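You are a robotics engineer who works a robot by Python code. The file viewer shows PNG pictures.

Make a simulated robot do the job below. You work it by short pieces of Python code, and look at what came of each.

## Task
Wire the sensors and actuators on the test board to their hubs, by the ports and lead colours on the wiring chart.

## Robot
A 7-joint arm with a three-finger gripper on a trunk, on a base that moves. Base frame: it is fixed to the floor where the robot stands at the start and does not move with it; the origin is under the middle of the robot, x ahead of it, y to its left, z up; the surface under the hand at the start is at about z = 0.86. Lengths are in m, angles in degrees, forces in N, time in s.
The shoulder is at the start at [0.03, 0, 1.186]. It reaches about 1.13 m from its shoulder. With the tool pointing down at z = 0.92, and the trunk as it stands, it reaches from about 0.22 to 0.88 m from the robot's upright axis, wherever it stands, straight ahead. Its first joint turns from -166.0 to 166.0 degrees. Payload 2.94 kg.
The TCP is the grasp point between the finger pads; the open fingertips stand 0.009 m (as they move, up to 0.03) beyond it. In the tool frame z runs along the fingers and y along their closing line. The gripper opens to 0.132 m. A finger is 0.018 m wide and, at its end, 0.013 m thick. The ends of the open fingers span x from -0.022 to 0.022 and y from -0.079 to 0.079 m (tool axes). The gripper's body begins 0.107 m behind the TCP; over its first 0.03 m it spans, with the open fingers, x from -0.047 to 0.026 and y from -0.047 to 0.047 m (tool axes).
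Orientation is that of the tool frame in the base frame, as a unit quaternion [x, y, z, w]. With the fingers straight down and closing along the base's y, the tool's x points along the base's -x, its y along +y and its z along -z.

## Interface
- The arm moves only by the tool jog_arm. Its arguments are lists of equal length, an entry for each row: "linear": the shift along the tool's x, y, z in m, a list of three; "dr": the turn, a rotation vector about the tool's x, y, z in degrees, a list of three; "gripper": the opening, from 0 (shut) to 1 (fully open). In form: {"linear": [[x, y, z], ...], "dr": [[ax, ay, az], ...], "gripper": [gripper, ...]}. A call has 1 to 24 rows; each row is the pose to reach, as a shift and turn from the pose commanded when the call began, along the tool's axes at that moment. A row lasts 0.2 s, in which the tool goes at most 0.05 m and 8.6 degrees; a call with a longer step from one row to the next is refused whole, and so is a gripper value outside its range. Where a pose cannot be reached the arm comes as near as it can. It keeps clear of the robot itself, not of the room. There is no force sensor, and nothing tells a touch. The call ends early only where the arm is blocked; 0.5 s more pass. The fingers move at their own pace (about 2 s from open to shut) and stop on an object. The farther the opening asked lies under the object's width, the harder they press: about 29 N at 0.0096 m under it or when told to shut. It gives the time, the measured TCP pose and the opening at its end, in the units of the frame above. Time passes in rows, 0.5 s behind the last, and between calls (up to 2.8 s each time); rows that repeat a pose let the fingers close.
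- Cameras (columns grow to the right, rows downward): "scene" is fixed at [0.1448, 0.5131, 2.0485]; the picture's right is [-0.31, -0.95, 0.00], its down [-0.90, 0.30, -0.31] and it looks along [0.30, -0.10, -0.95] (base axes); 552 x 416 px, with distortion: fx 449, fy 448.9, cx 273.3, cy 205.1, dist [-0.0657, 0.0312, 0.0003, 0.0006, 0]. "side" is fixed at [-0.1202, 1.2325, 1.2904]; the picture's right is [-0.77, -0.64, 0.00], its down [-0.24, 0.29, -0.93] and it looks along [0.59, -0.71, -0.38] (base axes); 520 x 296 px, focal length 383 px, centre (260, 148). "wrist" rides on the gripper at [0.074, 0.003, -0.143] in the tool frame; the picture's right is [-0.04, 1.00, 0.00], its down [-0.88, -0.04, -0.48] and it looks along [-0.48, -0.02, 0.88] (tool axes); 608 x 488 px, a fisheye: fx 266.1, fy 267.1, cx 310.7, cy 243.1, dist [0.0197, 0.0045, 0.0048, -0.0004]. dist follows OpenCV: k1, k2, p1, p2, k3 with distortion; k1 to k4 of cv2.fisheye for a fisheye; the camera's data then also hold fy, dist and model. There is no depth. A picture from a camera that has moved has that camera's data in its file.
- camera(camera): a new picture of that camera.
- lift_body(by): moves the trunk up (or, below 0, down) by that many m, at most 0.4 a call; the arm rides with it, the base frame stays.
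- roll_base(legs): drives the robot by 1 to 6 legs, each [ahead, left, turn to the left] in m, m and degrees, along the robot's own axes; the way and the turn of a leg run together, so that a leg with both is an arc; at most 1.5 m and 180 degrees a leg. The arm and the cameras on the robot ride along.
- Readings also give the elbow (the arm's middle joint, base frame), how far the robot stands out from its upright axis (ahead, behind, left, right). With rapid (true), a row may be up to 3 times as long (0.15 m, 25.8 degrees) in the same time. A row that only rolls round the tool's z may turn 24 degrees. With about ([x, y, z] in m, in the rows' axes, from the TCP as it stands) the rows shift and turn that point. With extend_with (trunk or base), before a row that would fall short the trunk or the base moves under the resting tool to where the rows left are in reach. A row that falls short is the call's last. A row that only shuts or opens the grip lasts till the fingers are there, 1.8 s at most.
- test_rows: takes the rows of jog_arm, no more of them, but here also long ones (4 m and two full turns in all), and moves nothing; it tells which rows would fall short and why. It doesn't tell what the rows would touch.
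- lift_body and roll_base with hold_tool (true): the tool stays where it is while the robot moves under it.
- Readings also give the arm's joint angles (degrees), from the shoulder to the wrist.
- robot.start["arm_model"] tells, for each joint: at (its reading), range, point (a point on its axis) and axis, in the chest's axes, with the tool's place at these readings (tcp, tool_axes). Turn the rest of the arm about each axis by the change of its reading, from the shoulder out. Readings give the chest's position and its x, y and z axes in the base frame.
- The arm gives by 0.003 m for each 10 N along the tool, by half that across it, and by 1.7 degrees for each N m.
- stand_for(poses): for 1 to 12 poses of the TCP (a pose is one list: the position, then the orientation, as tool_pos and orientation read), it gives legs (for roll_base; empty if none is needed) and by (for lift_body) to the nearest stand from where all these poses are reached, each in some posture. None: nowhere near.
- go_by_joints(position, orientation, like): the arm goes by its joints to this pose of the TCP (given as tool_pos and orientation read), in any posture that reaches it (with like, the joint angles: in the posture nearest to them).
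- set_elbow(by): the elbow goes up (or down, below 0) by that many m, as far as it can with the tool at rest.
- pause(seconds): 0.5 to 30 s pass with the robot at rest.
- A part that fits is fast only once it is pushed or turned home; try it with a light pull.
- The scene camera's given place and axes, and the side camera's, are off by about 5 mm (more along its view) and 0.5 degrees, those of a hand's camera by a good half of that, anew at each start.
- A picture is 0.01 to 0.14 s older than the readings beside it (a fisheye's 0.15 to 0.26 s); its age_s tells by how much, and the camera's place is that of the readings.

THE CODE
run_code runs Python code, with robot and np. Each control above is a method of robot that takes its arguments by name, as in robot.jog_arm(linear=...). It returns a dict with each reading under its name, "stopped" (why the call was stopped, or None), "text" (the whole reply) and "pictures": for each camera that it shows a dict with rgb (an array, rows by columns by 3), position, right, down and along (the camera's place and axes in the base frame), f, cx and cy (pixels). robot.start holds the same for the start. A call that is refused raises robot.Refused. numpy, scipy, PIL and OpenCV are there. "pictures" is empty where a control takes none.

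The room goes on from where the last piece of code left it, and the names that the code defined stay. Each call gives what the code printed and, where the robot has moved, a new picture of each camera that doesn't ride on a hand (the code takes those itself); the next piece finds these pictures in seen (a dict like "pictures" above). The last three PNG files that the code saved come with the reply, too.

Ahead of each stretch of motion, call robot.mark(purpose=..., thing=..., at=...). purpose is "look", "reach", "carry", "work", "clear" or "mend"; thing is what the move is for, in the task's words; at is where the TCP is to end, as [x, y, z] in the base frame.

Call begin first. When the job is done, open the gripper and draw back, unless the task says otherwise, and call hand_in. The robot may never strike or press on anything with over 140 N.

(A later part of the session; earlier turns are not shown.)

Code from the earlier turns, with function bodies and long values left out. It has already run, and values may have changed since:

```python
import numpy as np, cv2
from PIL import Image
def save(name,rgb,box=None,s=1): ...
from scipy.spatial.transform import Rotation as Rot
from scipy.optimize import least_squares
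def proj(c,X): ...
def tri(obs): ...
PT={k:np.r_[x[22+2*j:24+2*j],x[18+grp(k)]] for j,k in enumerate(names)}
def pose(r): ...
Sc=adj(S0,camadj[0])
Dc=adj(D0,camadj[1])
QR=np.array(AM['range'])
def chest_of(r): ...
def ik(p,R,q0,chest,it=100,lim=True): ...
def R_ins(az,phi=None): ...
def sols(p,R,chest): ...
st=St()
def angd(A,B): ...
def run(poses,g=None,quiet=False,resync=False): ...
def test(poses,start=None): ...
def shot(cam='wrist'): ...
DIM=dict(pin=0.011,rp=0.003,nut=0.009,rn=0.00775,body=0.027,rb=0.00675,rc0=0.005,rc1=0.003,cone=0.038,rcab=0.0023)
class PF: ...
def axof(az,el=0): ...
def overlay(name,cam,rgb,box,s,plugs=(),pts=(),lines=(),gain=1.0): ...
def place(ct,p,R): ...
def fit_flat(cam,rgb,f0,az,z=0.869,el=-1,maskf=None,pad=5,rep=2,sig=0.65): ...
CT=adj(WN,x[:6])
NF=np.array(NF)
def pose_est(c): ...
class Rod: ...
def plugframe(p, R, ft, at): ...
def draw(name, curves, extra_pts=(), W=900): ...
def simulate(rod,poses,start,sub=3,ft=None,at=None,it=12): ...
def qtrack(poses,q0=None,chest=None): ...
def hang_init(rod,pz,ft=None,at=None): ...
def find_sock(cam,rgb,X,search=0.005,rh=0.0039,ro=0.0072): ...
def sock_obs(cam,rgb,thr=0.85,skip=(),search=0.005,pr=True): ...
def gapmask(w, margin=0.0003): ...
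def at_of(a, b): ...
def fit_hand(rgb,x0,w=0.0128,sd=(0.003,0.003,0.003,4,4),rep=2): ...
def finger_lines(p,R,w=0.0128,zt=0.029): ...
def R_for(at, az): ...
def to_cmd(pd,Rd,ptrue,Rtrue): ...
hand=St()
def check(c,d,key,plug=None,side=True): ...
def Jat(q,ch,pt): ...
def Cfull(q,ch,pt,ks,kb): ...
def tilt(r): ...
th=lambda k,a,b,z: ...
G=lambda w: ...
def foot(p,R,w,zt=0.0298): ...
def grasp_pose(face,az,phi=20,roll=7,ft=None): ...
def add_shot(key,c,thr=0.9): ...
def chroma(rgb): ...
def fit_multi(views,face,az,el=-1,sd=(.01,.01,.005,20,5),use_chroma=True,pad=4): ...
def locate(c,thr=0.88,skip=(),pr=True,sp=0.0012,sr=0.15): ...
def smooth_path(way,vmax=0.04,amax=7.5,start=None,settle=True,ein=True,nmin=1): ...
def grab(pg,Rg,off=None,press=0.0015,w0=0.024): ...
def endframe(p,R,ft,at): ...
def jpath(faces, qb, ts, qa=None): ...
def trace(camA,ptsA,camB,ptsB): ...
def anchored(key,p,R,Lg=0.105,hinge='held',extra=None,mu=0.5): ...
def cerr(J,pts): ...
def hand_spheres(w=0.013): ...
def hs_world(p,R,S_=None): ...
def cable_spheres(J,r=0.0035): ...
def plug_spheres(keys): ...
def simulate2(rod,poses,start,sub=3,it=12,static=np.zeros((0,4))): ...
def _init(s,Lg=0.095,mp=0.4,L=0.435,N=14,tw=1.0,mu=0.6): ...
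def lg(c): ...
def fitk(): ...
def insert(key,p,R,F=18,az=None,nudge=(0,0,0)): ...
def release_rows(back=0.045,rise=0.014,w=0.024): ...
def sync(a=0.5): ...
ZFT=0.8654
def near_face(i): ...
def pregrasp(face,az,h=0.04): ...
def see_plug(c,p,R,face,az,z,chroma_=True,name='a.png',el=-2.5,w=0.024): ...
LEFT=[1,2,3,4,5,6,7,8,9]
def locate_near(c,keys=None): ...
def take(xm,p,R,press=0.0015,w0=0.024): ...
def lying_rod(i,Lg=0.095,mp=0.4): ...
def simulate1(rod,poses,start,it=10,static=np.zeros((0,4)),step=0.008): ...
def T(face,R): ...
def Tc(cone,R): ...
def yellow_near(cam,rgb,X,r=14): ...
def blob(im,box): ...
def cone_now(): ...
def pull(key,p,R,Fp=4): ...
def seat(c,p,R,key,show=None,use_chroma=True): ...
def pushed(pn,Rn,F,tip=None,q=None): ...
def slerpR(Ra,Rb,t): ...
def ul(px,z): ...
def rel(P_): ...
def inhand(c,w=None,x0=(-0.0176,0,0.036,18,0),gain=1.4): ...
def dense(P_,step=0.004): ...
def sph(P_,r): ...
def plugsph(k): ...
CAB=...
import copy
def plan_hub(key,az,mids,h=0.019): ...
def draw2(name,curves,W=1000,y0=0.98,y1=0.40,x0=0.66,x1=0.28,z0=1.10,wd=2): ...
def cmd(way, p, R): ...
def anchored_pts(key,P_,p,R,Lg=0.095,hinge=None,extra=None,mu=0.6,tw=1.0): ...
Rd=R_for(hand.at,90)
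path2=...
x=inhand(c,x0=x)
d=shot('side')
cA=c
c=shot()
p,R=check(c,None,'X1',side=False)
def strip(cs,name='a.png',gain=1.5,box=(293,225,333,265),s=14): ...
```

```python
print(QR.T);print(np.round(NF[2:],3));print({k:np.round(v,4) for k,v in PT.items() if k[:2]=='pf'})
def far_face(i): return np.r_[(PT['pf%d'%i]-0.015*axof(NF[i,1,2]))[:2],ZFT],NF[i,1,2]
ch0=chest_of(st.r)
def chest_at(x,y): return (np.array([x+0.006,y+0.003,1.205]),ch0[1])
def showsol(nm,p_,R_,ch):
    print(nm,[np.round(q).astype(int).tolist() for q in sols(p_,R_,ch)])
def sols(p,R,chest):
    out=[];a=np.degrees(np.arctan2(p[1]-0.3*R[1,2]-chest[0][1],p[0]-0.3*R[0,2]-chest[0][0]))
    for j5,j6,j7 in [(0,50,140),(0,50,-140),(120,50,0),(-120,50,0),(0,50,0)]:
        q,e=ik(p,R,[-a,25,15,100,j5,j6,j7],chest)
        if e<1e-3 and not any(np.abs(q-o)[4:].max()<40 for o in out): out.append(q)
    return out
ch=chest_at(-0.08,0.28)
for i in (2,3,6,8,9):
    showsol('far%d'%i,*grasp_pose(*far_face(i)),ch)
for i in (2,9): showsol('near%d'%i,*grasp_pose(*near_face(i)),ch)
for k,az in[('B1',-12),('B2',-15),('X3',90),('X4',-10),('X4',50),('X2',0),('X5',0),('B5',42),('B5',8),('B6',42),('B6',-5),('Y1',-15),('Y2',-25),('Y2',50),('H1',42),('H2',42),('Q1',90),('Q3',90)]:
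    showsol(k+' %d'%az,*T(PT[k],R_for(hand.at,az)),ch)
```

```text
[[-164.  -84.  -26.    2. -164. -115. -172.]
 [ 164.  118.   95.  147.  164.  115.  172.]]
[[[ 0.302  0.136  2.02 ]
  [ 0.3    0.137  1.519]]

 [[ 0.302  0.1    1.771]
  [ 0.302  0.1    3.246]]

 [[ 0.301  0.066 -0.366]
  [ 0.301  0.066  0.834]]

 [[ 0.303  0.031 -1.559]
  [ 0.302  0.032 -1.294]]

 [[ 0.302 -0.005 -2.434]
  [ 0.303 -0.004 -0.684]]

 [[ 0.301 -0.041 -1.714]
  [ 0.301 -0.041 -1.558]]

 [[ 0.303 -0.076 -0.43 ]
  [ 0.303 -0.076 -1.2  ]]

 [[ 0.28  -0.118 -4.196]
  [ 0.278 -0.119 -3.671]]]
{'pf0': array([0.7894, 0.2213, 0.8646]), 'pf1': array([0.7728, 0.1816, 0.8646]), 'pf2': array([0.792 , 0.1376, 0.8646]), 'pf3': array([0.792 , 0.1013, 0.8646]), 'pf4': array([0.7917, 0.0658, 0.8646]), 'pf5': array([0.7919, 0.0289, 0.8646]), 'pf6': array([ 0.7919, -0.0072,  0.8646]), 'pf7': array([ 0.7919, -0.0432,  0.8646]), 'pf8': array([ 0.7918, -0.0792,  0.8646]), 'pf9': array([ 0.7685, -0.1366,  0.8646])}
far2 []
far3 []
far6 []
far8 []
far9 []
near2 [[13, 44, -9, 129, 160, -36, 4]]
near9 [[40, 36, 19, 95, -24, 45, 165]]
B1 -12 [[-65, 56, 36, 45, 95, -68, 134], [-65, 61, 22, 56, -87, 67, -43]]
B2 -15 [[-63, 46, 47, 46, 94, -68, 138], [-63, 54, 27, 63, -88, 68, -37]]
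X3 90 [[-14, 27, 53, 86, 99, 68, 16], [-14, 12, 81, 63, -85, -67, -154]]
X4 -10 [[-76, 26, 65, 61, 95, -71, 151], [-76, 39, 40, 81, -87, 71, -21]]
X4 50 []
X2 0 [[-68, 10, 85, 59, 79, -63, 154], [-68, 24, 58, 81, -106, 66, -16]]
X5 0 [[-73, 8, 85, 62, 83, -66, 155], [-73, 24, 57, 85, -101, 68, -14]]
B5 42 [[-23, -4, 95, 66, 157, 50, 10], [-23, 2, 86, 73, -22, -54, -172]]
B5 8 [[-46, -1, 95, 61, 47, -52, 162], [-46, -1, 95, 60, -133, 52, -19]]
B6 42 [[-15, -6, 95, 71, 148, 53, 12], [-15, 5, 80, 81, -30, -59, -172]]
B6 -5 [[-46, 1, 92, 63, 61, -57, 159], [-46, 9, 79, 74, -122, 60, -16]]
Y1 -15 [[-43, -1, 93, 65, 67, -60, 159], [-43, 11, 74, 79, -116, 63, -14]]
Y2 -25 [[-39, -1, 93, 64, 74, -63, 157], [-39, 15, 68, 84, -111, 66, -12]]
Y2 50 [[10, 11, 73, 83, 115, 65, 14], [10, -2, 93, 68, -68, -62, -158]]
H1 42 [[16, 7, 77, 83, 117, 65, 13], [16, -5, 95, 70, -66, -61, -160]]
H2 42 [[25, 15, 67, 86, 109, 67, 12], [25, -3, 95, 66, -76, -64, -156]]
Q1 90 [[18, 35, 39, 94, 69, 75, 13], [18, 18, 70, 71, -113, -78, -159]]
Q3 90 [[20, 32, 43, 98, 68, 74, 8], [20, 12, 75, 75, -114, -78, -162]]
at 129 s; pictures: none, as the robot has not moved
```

```python
s=shot('scene');FA={}
for i in LEFT:
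    f=np.r_[PT['pf%d'%i][:2]+[0.015,0],ZFT];x_,e=fit_flat(Sc,s['rgb'],f,180.,z=ZFT,el=-2.5,pad=3);FA[i]=x_;print(i,np.round(x_,4),round(e,1))
def far_face(i): return np.r_[FA[i][:2],ZFT],FA[i][2]
overlay('a.png',Sc,s['rgb'],(310,65,410,115),12,[(far_face(i)[0],axof(far_face(i)[1])) for i in LEFT])
for b in[(-0.12,0.482),(-0.08,0.28),(-0.07,0.33)]:
    ch=chest_at(*b);print(b)
    for i in (3,6,8): showsol('far%d'%i,*grasp_pose(*far_face(i)),ch)
q_=lambda R_:Rot.from_matrix(R_).as_quat().tolist()
ps=[grasp_pose(*far_face(i)) for i in(3,8)]+[T(PT[k],R_for(hand.at,az)) for k,az in[('B1',-12),('B2',-15),('X3',90),('X5',0),('B6',42),('Q3',90)]]
print(robot.stand_for(poses=[a.tolist()+q_(b) for a,b in ps]))
```

```text
2 [  0.8053   0.1381 181.083 ] 4.9
3 [  0.8076   0.1021 181.4765] 4.3
4 [  0.8063   0.0666 181.9995] 5.7
5 [  0.8075   0.0291 180.2621] 5.0
6 [  0.8078  -0.0075 179.9115] 4.9
7 [  0.8073  -0.042  181.4651] 6.3
8 [  0.8055  -0.0783 181.3584] 4.9
9 [  0.7835  -0.1366 180.    ] 5.5
(-0.12, 0.482)
far3 []
far6 []
far8 []
(-0.08, 0.28)
far3 [[16, 60, 8, 60, 21, 37, -32]]
far6 [[24, 67, 4, 51, 21, 44, -35]]
far8 [[28, 75, 0, 40, 20, 52, -39]]
(-0.07, 0.33)
far3 [[20, 61, 7, 59, 22, 39, -36]]
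far6 [[27, 70, 3, 47, 21, 47, -38]]
far8 [[32, 81, -3, 32, 20, 58, -40]]
{'stopped': None, 'text': 'legs: [[0.15, -0.15, 0.0], [0.0, 0.0, 15.0]]\nby: 0.0', 'legs': [[0.15, -0.15, 0.0], [0.0, 0.0, 15.0]], 'by': 0.0, 'pictures': {}}
at 129 s; pictures: scene, side, a.png
```

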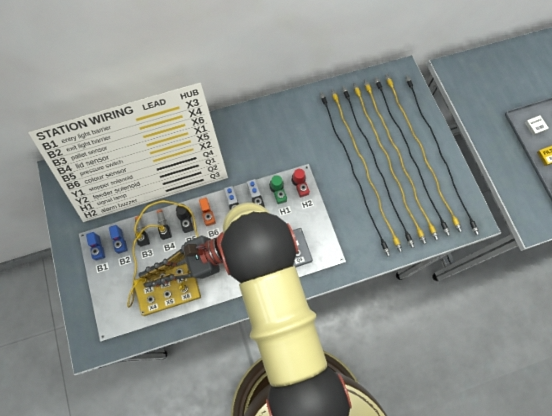

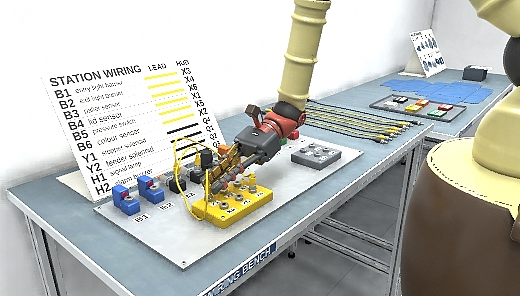

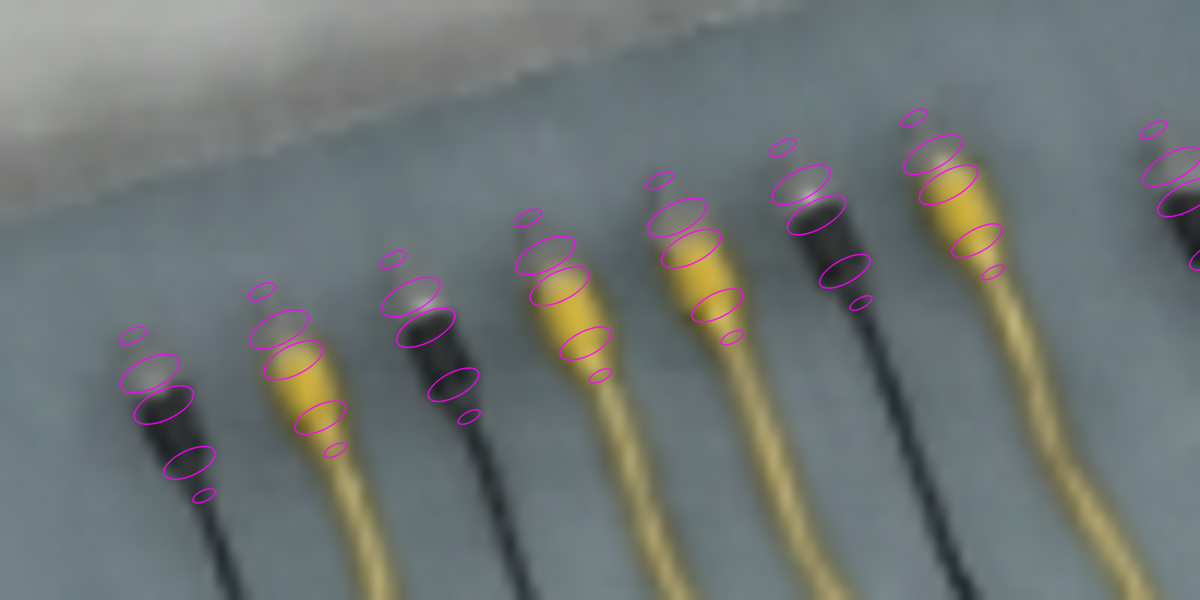

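```python
pre_,gs,w1=release_rows(back=0.03,rise=0.02,w=0.022)
path=smooth_path([w1,(np.array([0.44,0.62,1.05]),R_ins(112,45))],vmax=0.042,start=st.neutral)
print(len(path),np.round(qtrack(path)[-1]))
robot.mark(purpose='clear',thing='plug in X1',at=[0.44,0.62,1.05])
r=run(pre_+path,g=gs+[G(0.022)]*len(path))
c=shot();p,R=locate(c);save('a.png',c['rgb'],s=2)
```

```text
9 [ 4. 30. 15. 95. 43. 70. 38.  0.]
t 132.2 p [0.4405 0.619  1.0485] err mm [ 0.5 -1.  -1.5] deg [ 0.01  0.19 -0.3 ] w 0.0218 q [4.1, 29.6, 15.4, 95.0, 42.8, 69.9, 38.0] chest z 1.208
  locate ['B1', 'B2', 'X3', 'X4', 'X5'] d mm [1.5 0.5 0.4] deg [ 0.05 -0.07 -0.09] max res px 0.19 | true-cmd [ 1.1 -1.2 -1.5] [ 0.06  0.12 -0.35]
at 132 s; pictures: scene, side, a.png
```

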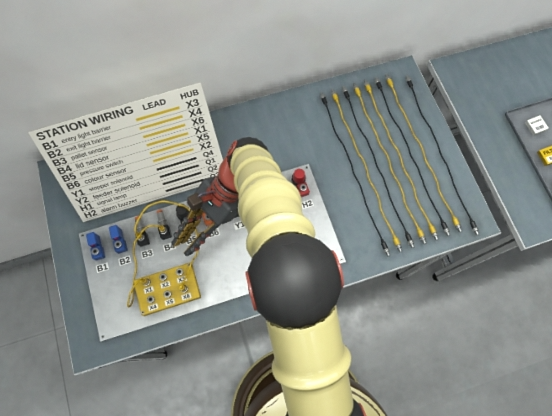

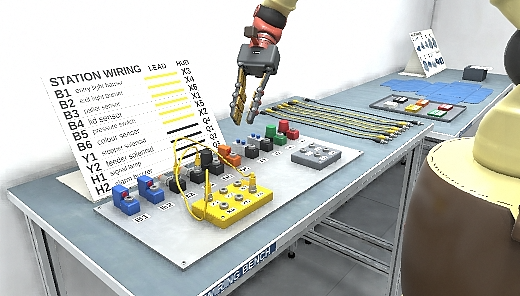

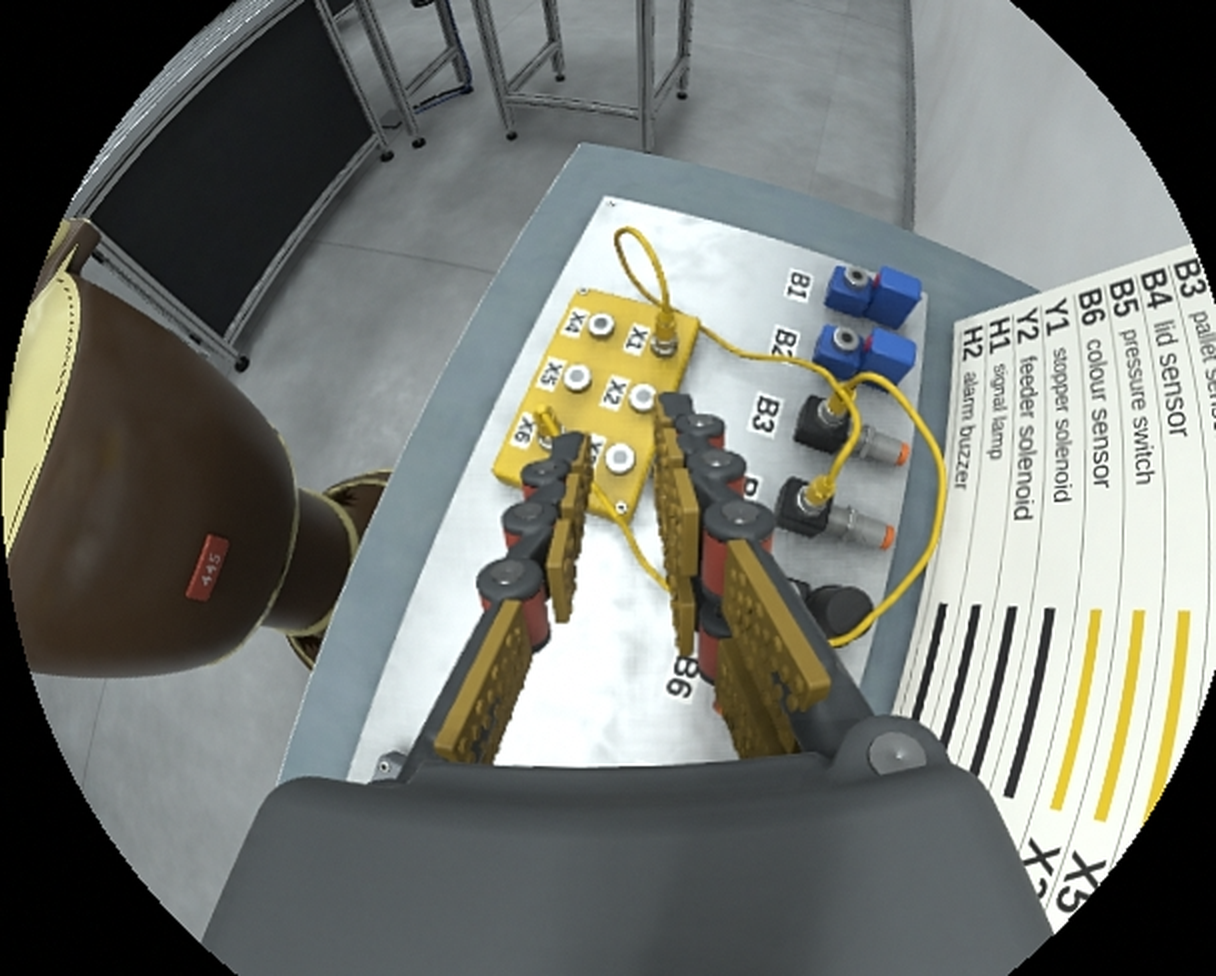

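```python
ff,fa=far_face(3);pre,Rg=pregrasp(ff,fa,h=0.04)
robot.mark(purpose='reach',thing='next yellow lead, for B1 to X3',at=grasp_pose(ff,fa)[0].tolist())
r=robot.roll_base(legs=[[0.045,-0.2,0]]);print(r['text']);st.r=r;st.pc,st.Rc=pose(r)
path=smooth_path([(np.array([0.66,0.22,1.03]),R_ins(155,88)),(pre,Rg)],vmax=0.045)
print(len(path));print(np.round(qtrack(path)[::2]));print(test(path))
```

```text
clock: 133.9
tool_pos: [0.4845, 0.4168, 1.0495]
orientation: [0.519, 0.764, 0.213, -0.318]
width: 0.0218
joint angles: [4.1, 29.5, 15.5, 95.1, 42.8, 69.8, 37.9]
elbow: [0.2538, 0.2613, 1.5335]
trunk travel left (down, up): [-0.272, 0.268]
robot x, y, heading: [-0.0715, 0.2825, 0.3]
stands out: [0.694, 0.273, 0.278, 0.27]
chest position: [-0.0692, 0.2836, 1.2077]
chest axes: [[1.0, -0.0007, -0.0048], [0.0007, 1.0, -0.0029], [0.0048, 0.0028, 1.0]]
16
[[  4.  31.  15.  92.  39.  70.  38.   0.]
 [  4.  35.  12.  86.  29.  70.  35.   0.]
 [  4.  37.  10.  80.  19.  68.  31.   0.]
 [  5.  40.   9.  76.   9.  65.  25.   0.]
 [  6.  42.   9.  73.   3.  58.  18.   0.]
 [ 10.  45.  10.  70.   5.  48.   2.   0.]
 [ 15.  51.  10.  64.  15.  40. -21.   0.]
 [ 17.  55.  10.  61.  20.  39. -31.   0.]]
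every row is in reach
at 134 s; pictures: scene, side
```

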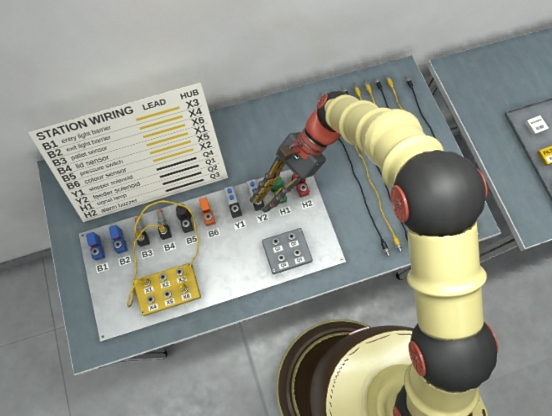

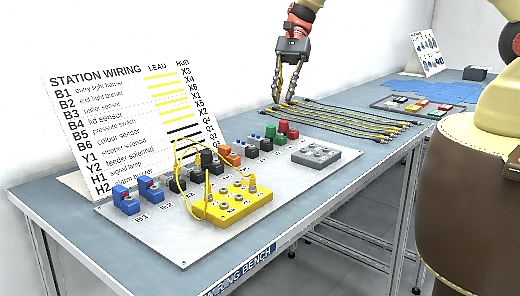

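```python
YEL={0,1,3,5,6,8}
def locate_far(c,keys=None):
    pe,Re=pose_est(c);cam=place(CT,pe,Re);X=[];U=[];S_=[]
    for i in (LEFT if keys is None else keys):
        f,a=far_face(i);uv=proj(cam,f+0.015*axof(a))[0]
        if np.hypot(uv[0]-310,uv[1]-243)>285 or uv[1]>380:continue
        u0=proj(cam,f-0.013*axof(a))[0]
        if u0[1]>190 and 235<u0[0]<390 and abs(u0[0]-305)>15:continue
        x_,e=fit_flat(cam,c['rgb'],f,a,z=ZFT,el=-2.5,pad=3,rep=3)
        print('   ',i,np.round((x_[:2]-f[:2])*1e3,1),round(x_[2],1),round(e,1))
        if np.linalg.norm(x_[:2]-f[:2])>0.008:continue
        X.append(f+0.015*axof(a,-2.5));U.append(proj(cam,np.r_[x_[:2],ZFT]+0.015*axof(x_[2],-2.5))[0]);S_.append(0.8)
    for k,uv in sock_obs(cam,c['rgb'],0.88,pr=False).items():X.append(PT[k]);U.append(uv);S_.append(0.25)
    if not X:return pe,Re
    X,U,S_=map(np.array,(X,U,S_))
    def f(d):return np.r_[((proj(place(CT,pe+d[:3],Rot.from_rotvec(d[3:]).as_matrix()@Re),X)-U)/S_[:,None]).ravel(),d[:3]/0.002,np.degrees(d[3:])/0.15]
    s=least_squares(f,np.zeros(6),x_scale=1e-3,loss='soft_l1',f_scale=2);d=s.x;p,R=pe+d[:3],Rot.from_rotvec(d[3:]).as_matrix()@Re
    print('  far: n',len(X),'d mm',np.round(d[:3]*1e3,1),np.round(np.degrees(d[3:]),2),'res',np.round(s.fun[:-6],1),'true-cmd',np.round((p-st.pc)*1e3,1));return p,R
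r=run(path,g=G(0.022));sync()
c=shot(); p,R=locate_far(c); xm=see_plug(c,p,R,ff,fa,ZFT,w=0.022); save('b.png',c['rgb'],s=2)
```

```text
t 138.3 p [0.7782 0.0953 0.9332] err mm [ 0.6 -1.4 -1. ] deg [ 0.47  0.08 -0.27] w 0.0218 q [16.8, 52.8, 12.3, 61.2, 21.1, 38.2, -31.8] chest z 1.2082
    3 [0.5 0.1] 179.0 9.9
    5 [0.6 1.1] 179.8 10.1
    6 [0.3 1.6] 180.0 8.9
    7 [ 0.7 -0. ] 178.7 9.4
    8 [2.4 0.4] 180.9 9.1
    9 [1.4 0.2] 177.1 12.6
  far: n 6 d mm [-0.9 -1.   0.3] [ 0.04  0.   -0.07] res [ 0.3  0.1 -0.2  0.3 -0.4  0.8  0.5  0.2 -0.3 -1.5 -0.1 -0.3] true-cmd [-1.1 -1.9  0.6]
plug [  0.8071   0.1013   0.8654 178.9654  -2.4995] rms 6.9 moved [-0.5 -0.8 -0. ]
at 138 s; pictures: scene, side, a.png, b.png
```

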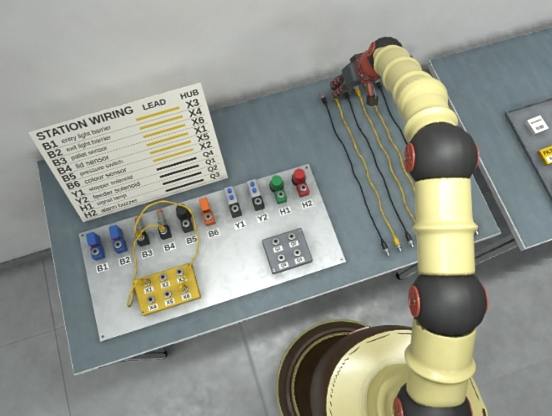

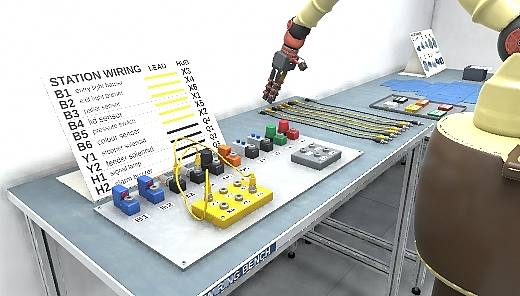

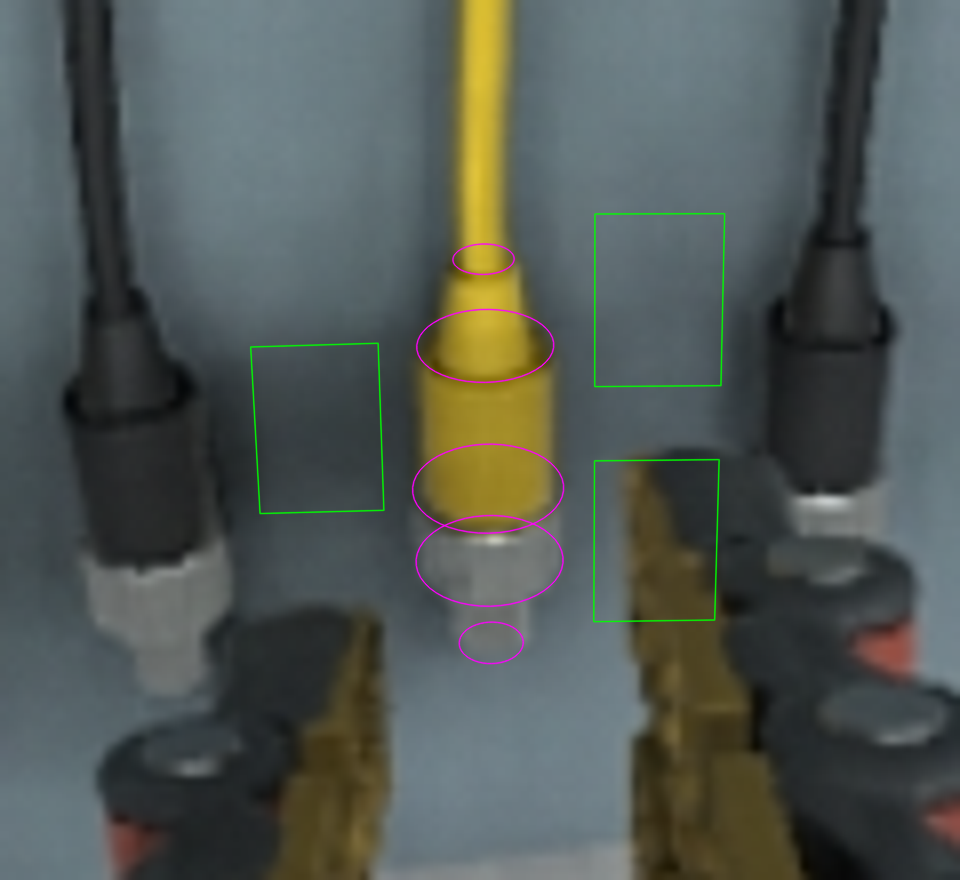

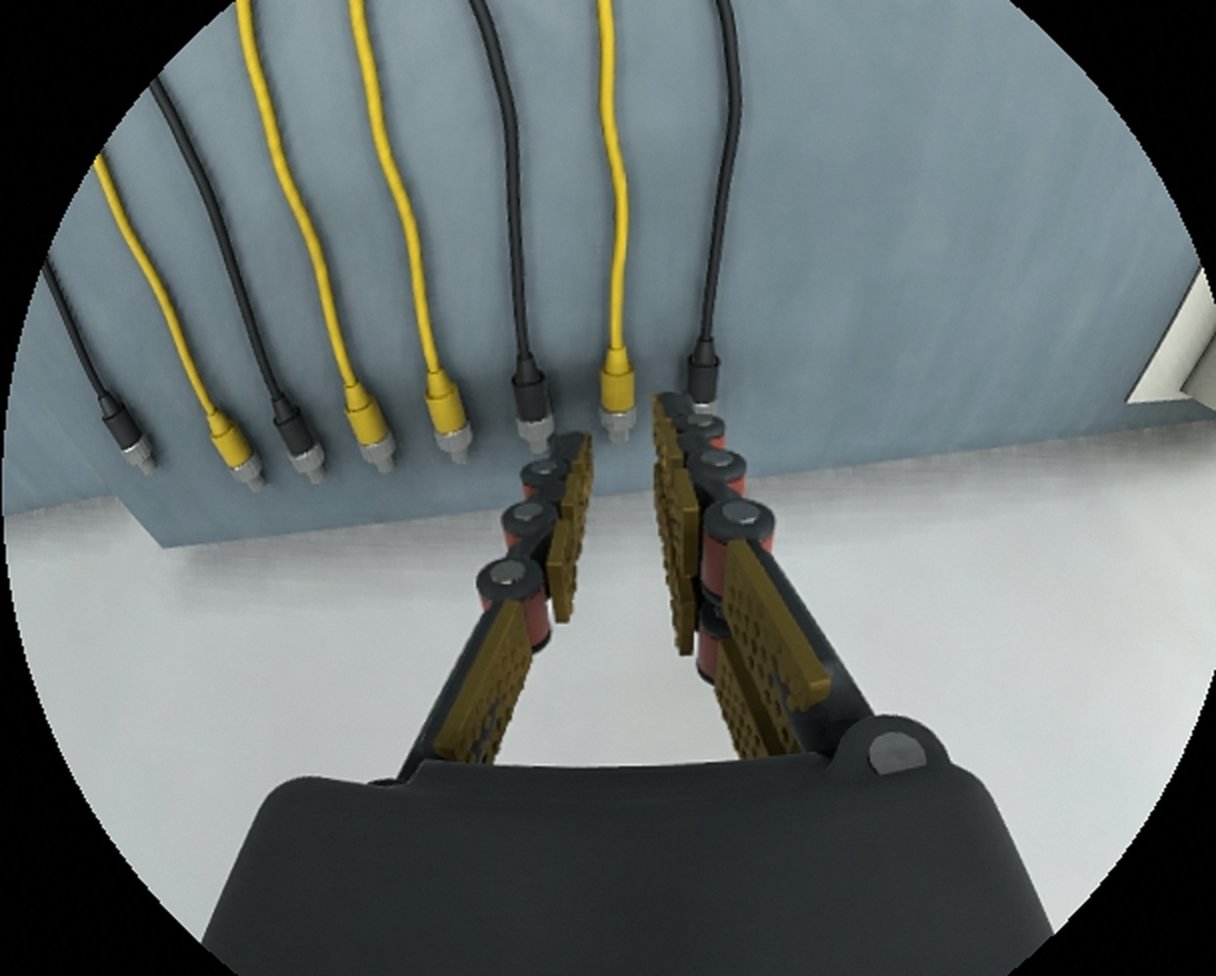

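```python
c=take(xm,p,R,press=0.001,w0=0.022);LEFT.remove(3)
```

```text
t 140.4 p [0.7784 0.1008 0.8925] err mm [-1.1  0.5  0.6] deg [ 0.16 -0.1   0.11] w 0.0134 q [16.1, 55.5, 13.5, 60.3, 20.8, 34.4, -29.6] chest z 1.2082
tilt [-0.1  0.2]
in hand [-0.0173  0.0007  0.0363 18.8283 -1.672 ] 9.4
at 140 s; pictures: scene, side, a.png
```

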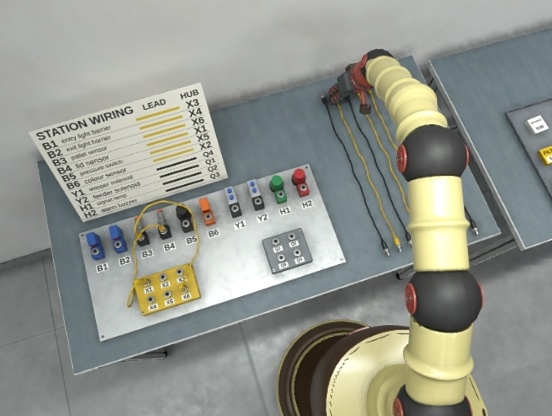

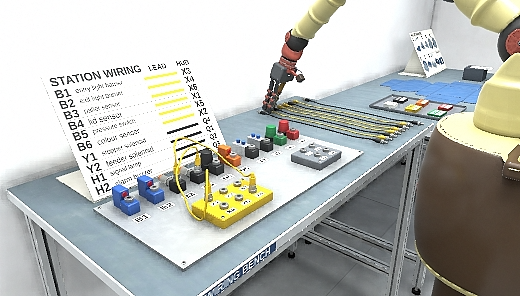

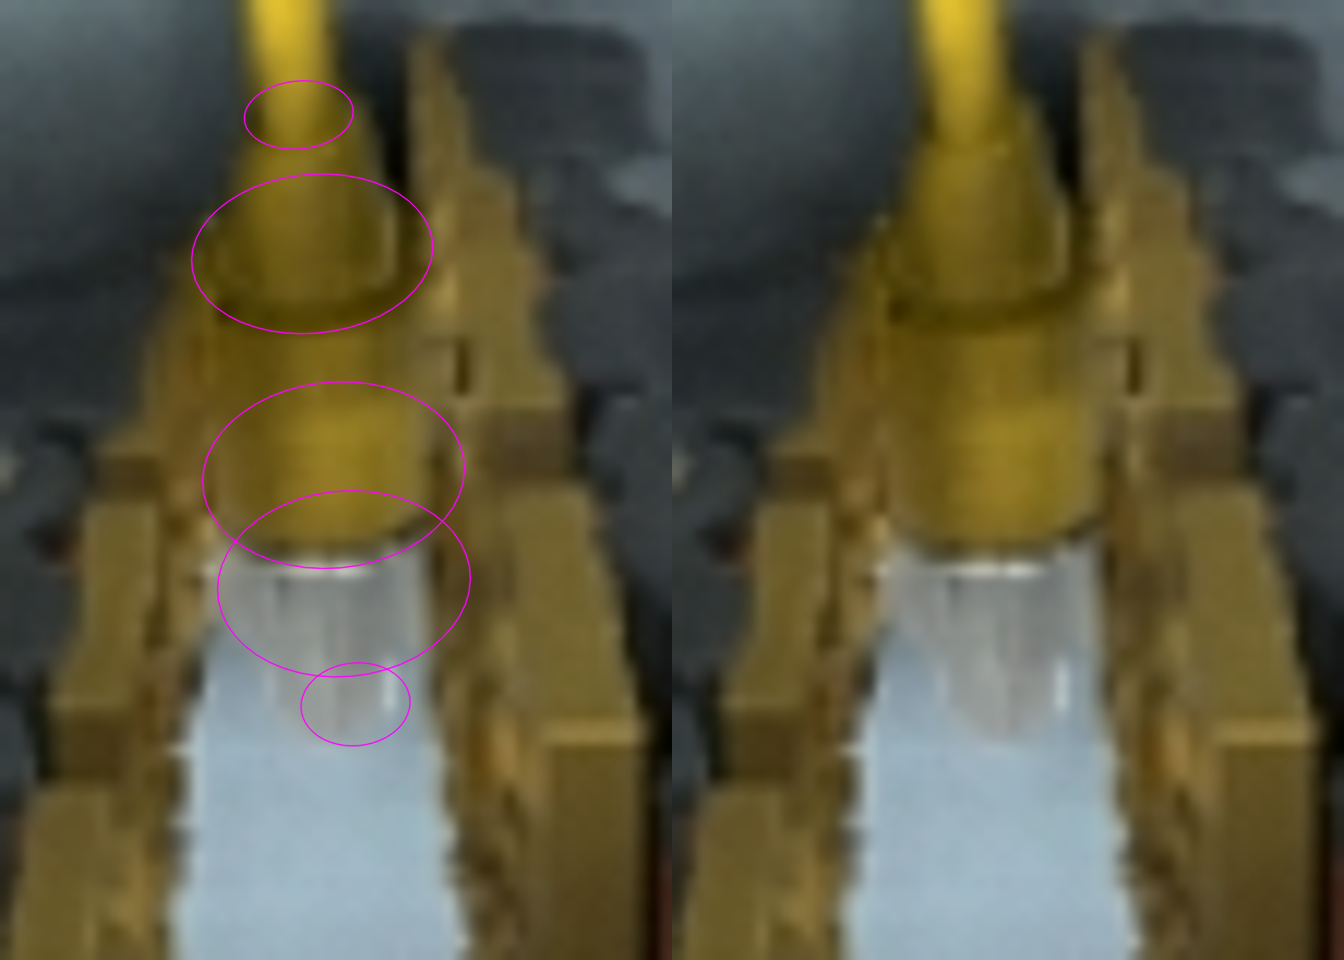

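```python
hand.ft=np.array([-0.0173,0.0,0.0363]);hand.at=at_of(18.8,-0.5)
def lying_rod2(other,Lg=0.09,mp=0.4,k0=1.0):
    rod=Rod(Lg=Lg,mp=mp);rod.K[0]*=k0;p_,R_=plugframe(st.pc,st.Rc,hand.ft,hand.at);d=np.r_[(other-p_)[:2],0];d/=np.linalg.norm(d)
    rod.init(p_,R_,np.array([p_,p_+0.03*d-[0,0,0.002],other-0.03*d-[0,0,0.001],other+0.1*d]));rod.solve(10);return rod
def az_el(R_):
    a=R_@hand.at;return np.degrees(np.arctan2(a[1],a[0])),np.degrees(np.arcsin(a[2]))
c0=cone_now();Ra=st.Rc.copy();Rb=R_ins(-70,42)
print(c0,angd(Ra,Rb))
def lift_path(c0,Ra,Rb,ctop,n=17,bulge=0.07):
    out=[];v=np.r_[.45,np.ones(n-4),.7,.35,.05];ts=np.cumsum(v)/v.sum();d=ctop-c0;h=np.r_[d[:2],0];h/=np.linalg.norm(h)
    for t in ts:
        cone=c0+d*t+4*t*(1-t)*bulge*(np.array([0,0,.7])-.7*h)
        tr=np.clip((t-0.03)/0.97,0,1)
        out.append(Tc(cone,slerpR(Ra,Rb,tr)))
    return out
pathA=lift_path(c0,Ra,Rb,np.array([0.375,0.145,1.295]),n=18,bulge=0.075)
print(np.round(qtrack(pathA)[1::2]));print([np.round(az_el(x[1])).tolist() for x in pathA[1::3]])
print(max(np.linalg.norm(a[0]-b[0]) for a,b in zip(pathA,pathA[1:])),max(angd(a[1],b[1]) for a,b in zip(pathA,pathA[1:])))
rod=lying_rod2(PT['pn3']);out=simulate1(rod,pathA,(st.pc,st.Rc))
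print(np.round([o[-1] for o in out],3));draw('a.png',out[1::2],W=1000)
```

```text
[0.7708 0.1035 0.8631] 127.49639520251488
[[ 15.  50.  12.  63.  13.  39. -29.   0.]
 [ 12.  44.  11.  67.   1.  47. -32.   0.]
 [  9.  37.  10.  72.  -9.  53. -37.   0.]
 [  6.  28.  10.  79. -19.  57. -44.   0.]
 [  2.  19.  11.  88. -29.  60. -50.   0.]
 [ -2.   9.  12.  98. -38.  61. -56.   0.]
 [ -7.  -2.  13. 110. -47.  63. -62.   0.]
 [-12. -13.  13. 121. -53.  65. -68.   0.]
 [-14. -16.  12. 124. -54.  66. -70.   0.]]
[[-174.0, 2.0], [-156.0, 13.0], [-138.0, 27.0], [-120.0, 43.0], [-96.0, 58.0], [-70.0, 67.0]]
0.04213246309795338 8.452706281865286
[[0.282 0.103 0.867]
 [0.279 0.103 0.867]
 [0.279 0.103 0.867]
 [0.279 0.103 0.867]
 [0.279 0.103 0.867]
 [0.279 0.103 0.867]
 [0.28  0.104 0.867]
 [0.28  0.105 0.866]
 [0.281 0.105 0.865]
 [0.281 0.106 0.863]
 [0.282 0.106 0.862]
 [0.283 0.106 0.861]
 [0.284 0.106 0.861]
 [0.285 0.106 0.861]
 [0.287 0.105 0.861]
 [0.294 0.103 0.861]
 [0.305 0.1   0.861]
 [0.322 0.096 0.861]]
at 140 s; pictures: a.png
```

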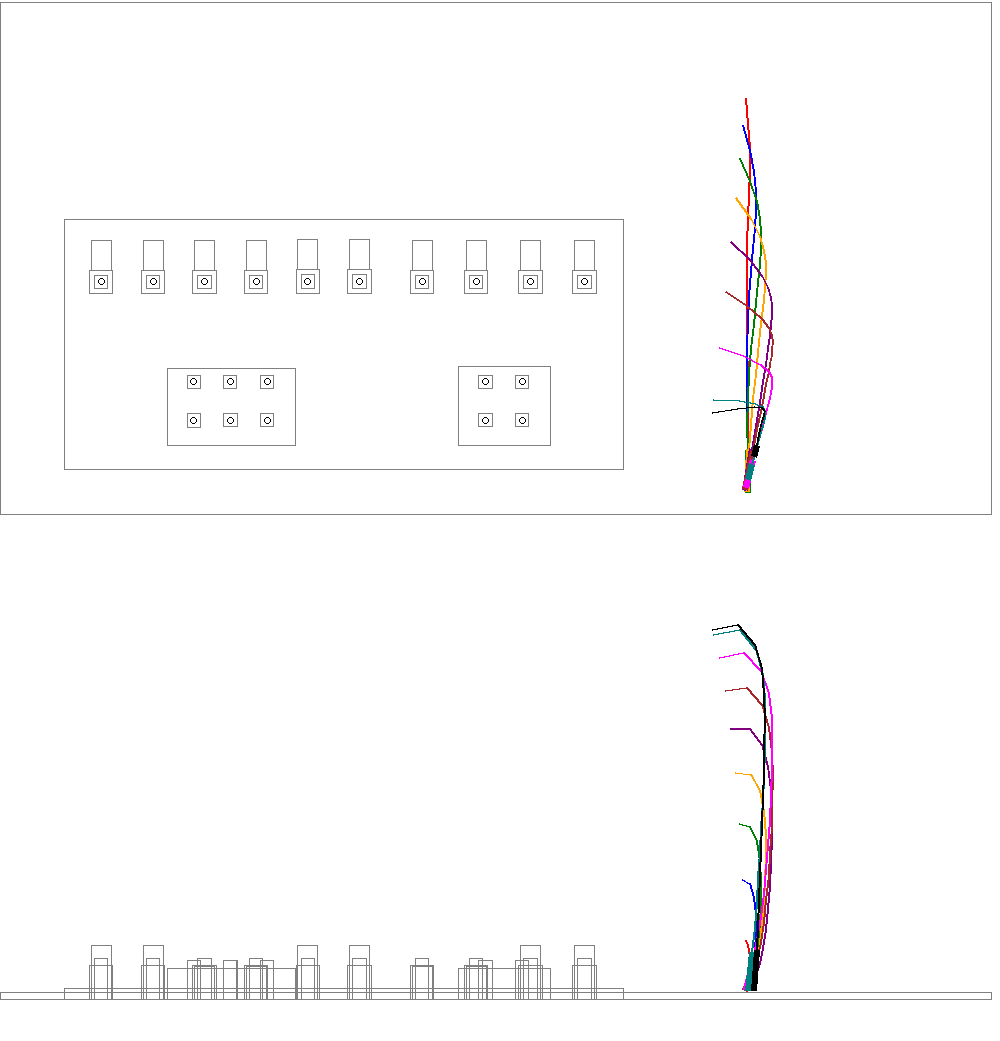

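```python
pathA=lift_path(c0,Ra,Rb,np.array([0.385,0.150,1.295]),n=18,bulge=0.085);print(test(pathA))
robot.mark(purpose='carry',thing='yellow lead to B1',at=T(PT['B1']+[0,0,0.019],R_for(hand.at,-12))[0].tolist())
r=run(pathA,g=0);sync()
c=shot();s=shot('scene');d=shot('side');save('a.png',d['rgb'],box=(200,0,460,200),s=4);save('b.png',c['rgb'],s=1.5)
```

```text
every row is in reach
t 145.1 p [0.3727 0.1787 1.2957] err mm [-1.7  0.5 -2. ] deg [-0.04 -0.28 -0.19] w 0.0134 q [-13.8, -15.5, 14.4, 121.3, -54.1, 65.9, -69.7] chest z 1.2078
at 146 s; pictures: scene, side, a.png, b.png
```

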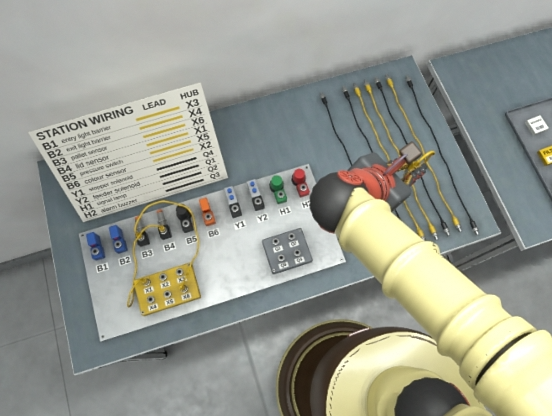

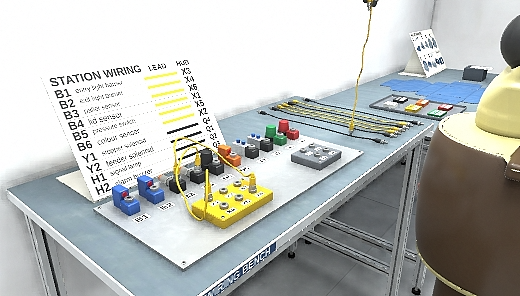

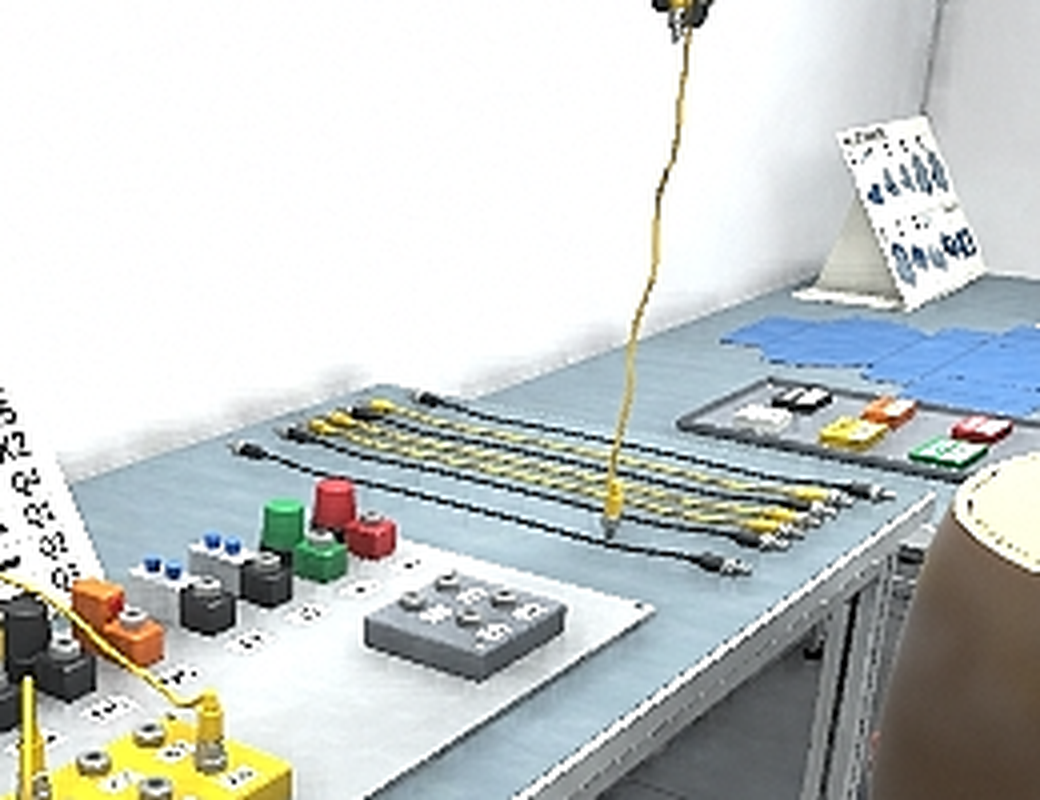

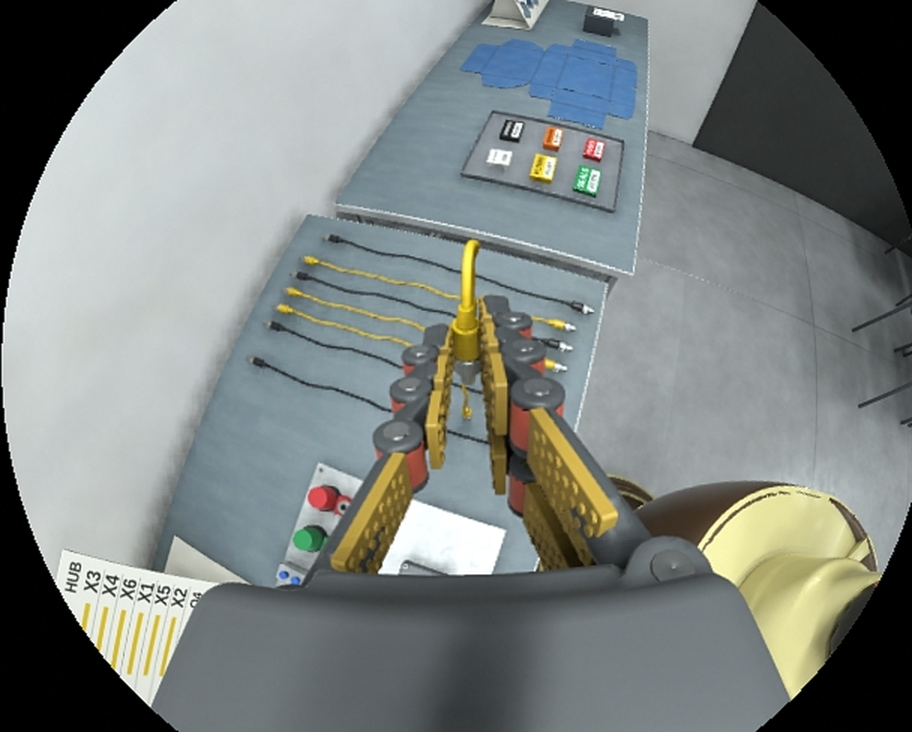

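```python
obs=[]
for k in range(4):
    d=shot('side');c=shot();p,R=pose_est(c);cam=place(CT,p,R)
    ud=blob(d['rgb'],(335,118,370,129));uc=blob(c['rgb'],(304,266,320,285))
    X,res_=tri([(Dc,ud),(cam,uc)]);obs.append(d);print(ud,uc,np.round(X,3),res_,d.get('age_s'))
print(cone_now())
Image.fromarray(np.hstack([overlay(None,Dc,x['rgb'],(335,100,375,145),8) for x in obs])).save('a.png')
```

```text
[351. 125.] [306. 284.] [0.414 0.133 0.893] [array([0.1, 0. ]), array([-0.1,  0. ])] 0.095
[351. 125.] [306. 284.] [0.414 0.133 0.893] [array([0.1, 0. ]), array([-0.1,  0. ])] 0.095
[351. 125.] [306. 284.] [0.414 0.133 0.893] [array([0.1, 0. ]), array([-0.1,  0. ])] 0.095
[351. 125.] [306. 284.] [0.414 0.133 0.893] [array([0.1, 0. ]), array([-0.1,  0. ])] 0.095
[0.3841 0.1502 1.294 ]
at 146 s; pictures: a.png
```

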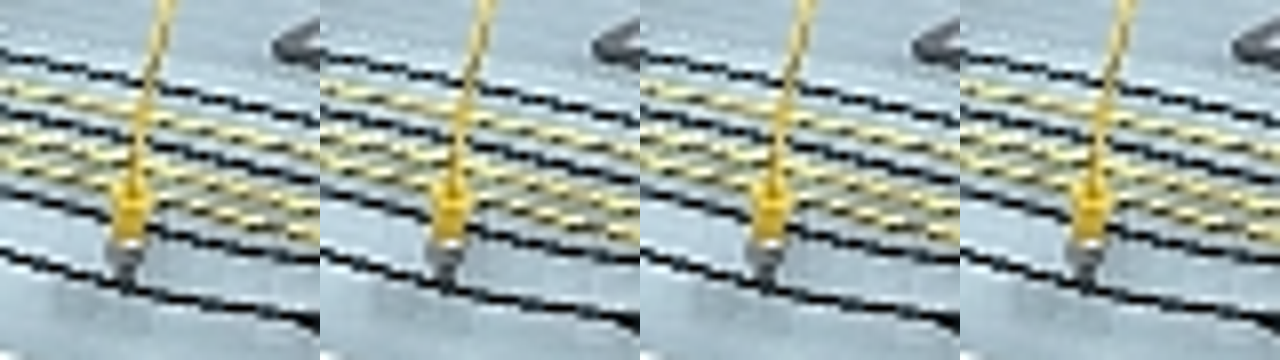

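```python
d2=shot('side');c2=shot();cam=place(CT,*pose_est(c2))
ud=blob(d2['rgb'],(335,118,370,129));uc=blob(c2['rgb'],(306,262,317,295));X,res_=tri([(Dc,ud),(cam,uc)]);print(ud,uc,np.round(X,3),res_,d2.get('age_s'))
Image.fromarray(np.hstack([overlay(None,Dc,x['rgb'],(335,100,375,145),10) for x in (d,d2)]+[overlay(None,cam,x['rgb'],(292,255,332,300),10) for x in (c,c2)])).save('a.png')
```

```text
[351. 125.] [306. 285.] [0.413 0.135 0.894] [array([0., 0.]), array([-0.1,  0. ])] 0.095
at 146 s; pictures: a.png
```

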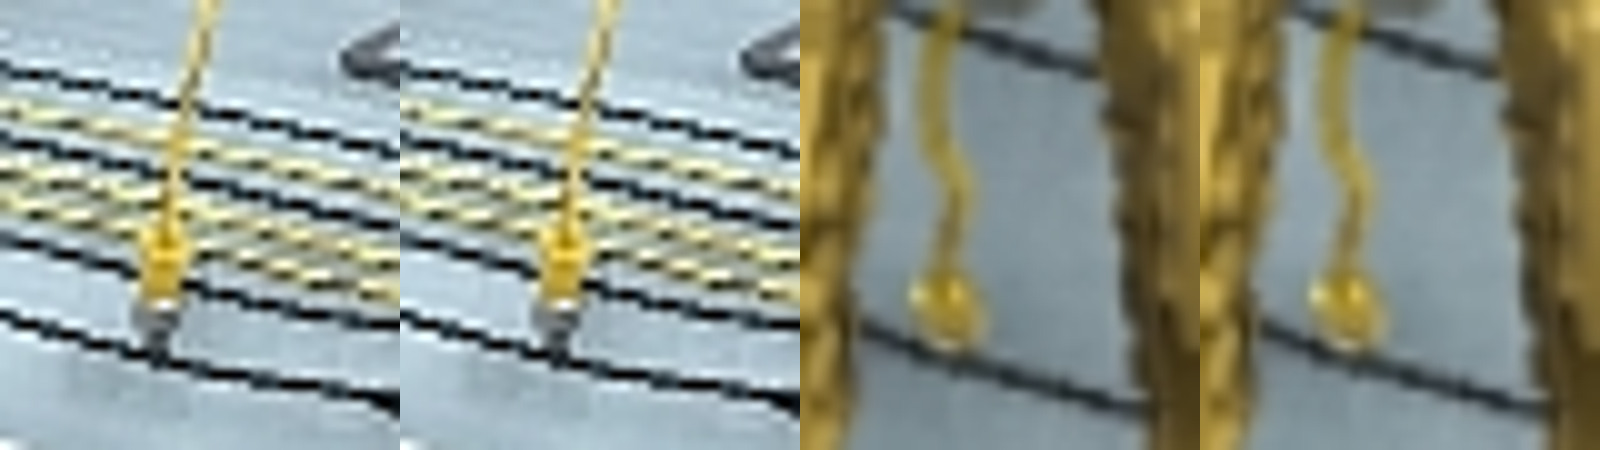

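```python
CAB[1]=dense([(0.532,0.692,.9375),(0.537,0.70,.96),(0.525,0.745,.955),(0.495,0.785,.915),(0.45,0.81,.88),(0.40,0.84,.885),(0.375,0.84,.94),(0.39,0.805,.985),(0.409,0.772,.965),(0.412,0.767,.9355)])
stat=np.r_[sph(CAB[0],0.0025),sph(CAB[1],0.0025),plugsph('B3'),plugsph('X6'),plugsph('B4'),plugsph('X1')]
def sstep(t): t=np.clip(t,0,1);return t*t*(3-2*t)
def travel(H0,H1,Ra,Rb,z0,z1,rise,n1=8,dr=0.05,pre=2):
    # shaped travel of a hanging lead: H is where the free plug hangs
    drape=lambda R_:dr*axof(az_el(R_)[0])
    v=np.convolve(np.ones(n1),np.ones(6));ts=np.cumsum(v)/v.sum();n=len(ts);c0=cone_now();out=[]
    ca=np.r_[H0,z0]-drape(Ra)
    for k in range(pre):out.append(Tc(c0+(ca-c0)*(k+1)/pre,Ra))
    for k,t in enumerate(ts):
        R_=slerpR(Ra,Rb,t);z=z0+(z1-z0)*t+rise*min(sstep((k+1)/5),sstep((n-1-k)/4.5))
        out.append(Tc(np.r_[np.array(H0)+(np.array(H1)-H0)*t,z]-drape(R_),R_))
    return out
Ra=st.Rc.copy();Rb=R_ins(-55,36);Rd=R_for(hand.at,-12)
pathB=travel((0.412,0.130),(0.455,0.485),Ra,Rb,1.294,1.305,0.07,n1=9)
cone_of=lambda pr:pr[0]+pr[1]@(hand.ft+DIM['cone']*hand.at)
way=[Tc((0.435,0.60,1.262),R_ins(-50,33)),Tc((0.475,0.745,1.16),R_ins(-32,26)),Tc((0.52,0.855,1.03),R_ins(-15,20)),T(PT['B1']+[0,0,0.04],Rd),T(PT['B1']+[0,0,0.020],Rd)]
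pathC=smooth_path(way,vmax=0.04,start=pathB[-1])
full=pathB+pathC;print(len(pathB),len(pathC),max(np.linalg.norm(a[0]-b[0]) for a,b in zip(full,full[1:])))
print(np.round(qtrack(full)[::4]))
rd=copy.deepcopy(rod);outB=simulate1(rd,pathB,(st.pc,st.Rc),static=stat);outC=simulate1(rd,pathC,pathB[-1],static=stat)
print(np.round([o[-1] for o in outB[-3:]+outC[::2]],3));draw2('a.png',[CAB[0],CAB[1]]+outC[1::3]+[outC[-1]],z0=1.33)
overlay('b.png',Dc,d2['rgb'],(100,100,340,230),5,lines=[CAB[1]]);overlay('c.png',Sc,s['rgb'],(70,170,330,330),4,lines=[CAB[1]])
```

```text
16 16 0.03855520557543085
[[-16. -14.  14. 120. -54.  67. -69.   0.]
 [-23. -12.  12. 115. -51.  75. -70.   0.]
 [-39.  -5.  10. 106. -50.  85. -66.   0.]
 [-51.   7.  10.  96. -50.  90. -62.   0.]
 [-55.  13.  12.  93. -51.  87. -56.   0.]
 [-62.  27.  15.  84. -59.  82. -52.   0.]
 [-65.  41.  17.  75. -72.  74. -49.   0.]
 [-65.  57.  17.  64. -86.  68. -44.   0.]]
[[0.46  0.454 0.894]
 [0.462 0.467 0.874]
 [0.464 0.473 0.866]
 [0.464 0.474 0.866]
 [0.464 0.473 0.866]
 [0.463 0.472 0.866]
 [0.464 0.472 0.868]
 [0.464 0.472 0.871]
 [0.465 0.473 0.872]
 [0.466 0.472 0.872]
 [0.466 0.472 0.872]]
at 146 s; pictures: a.png, b.png, c.png
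```

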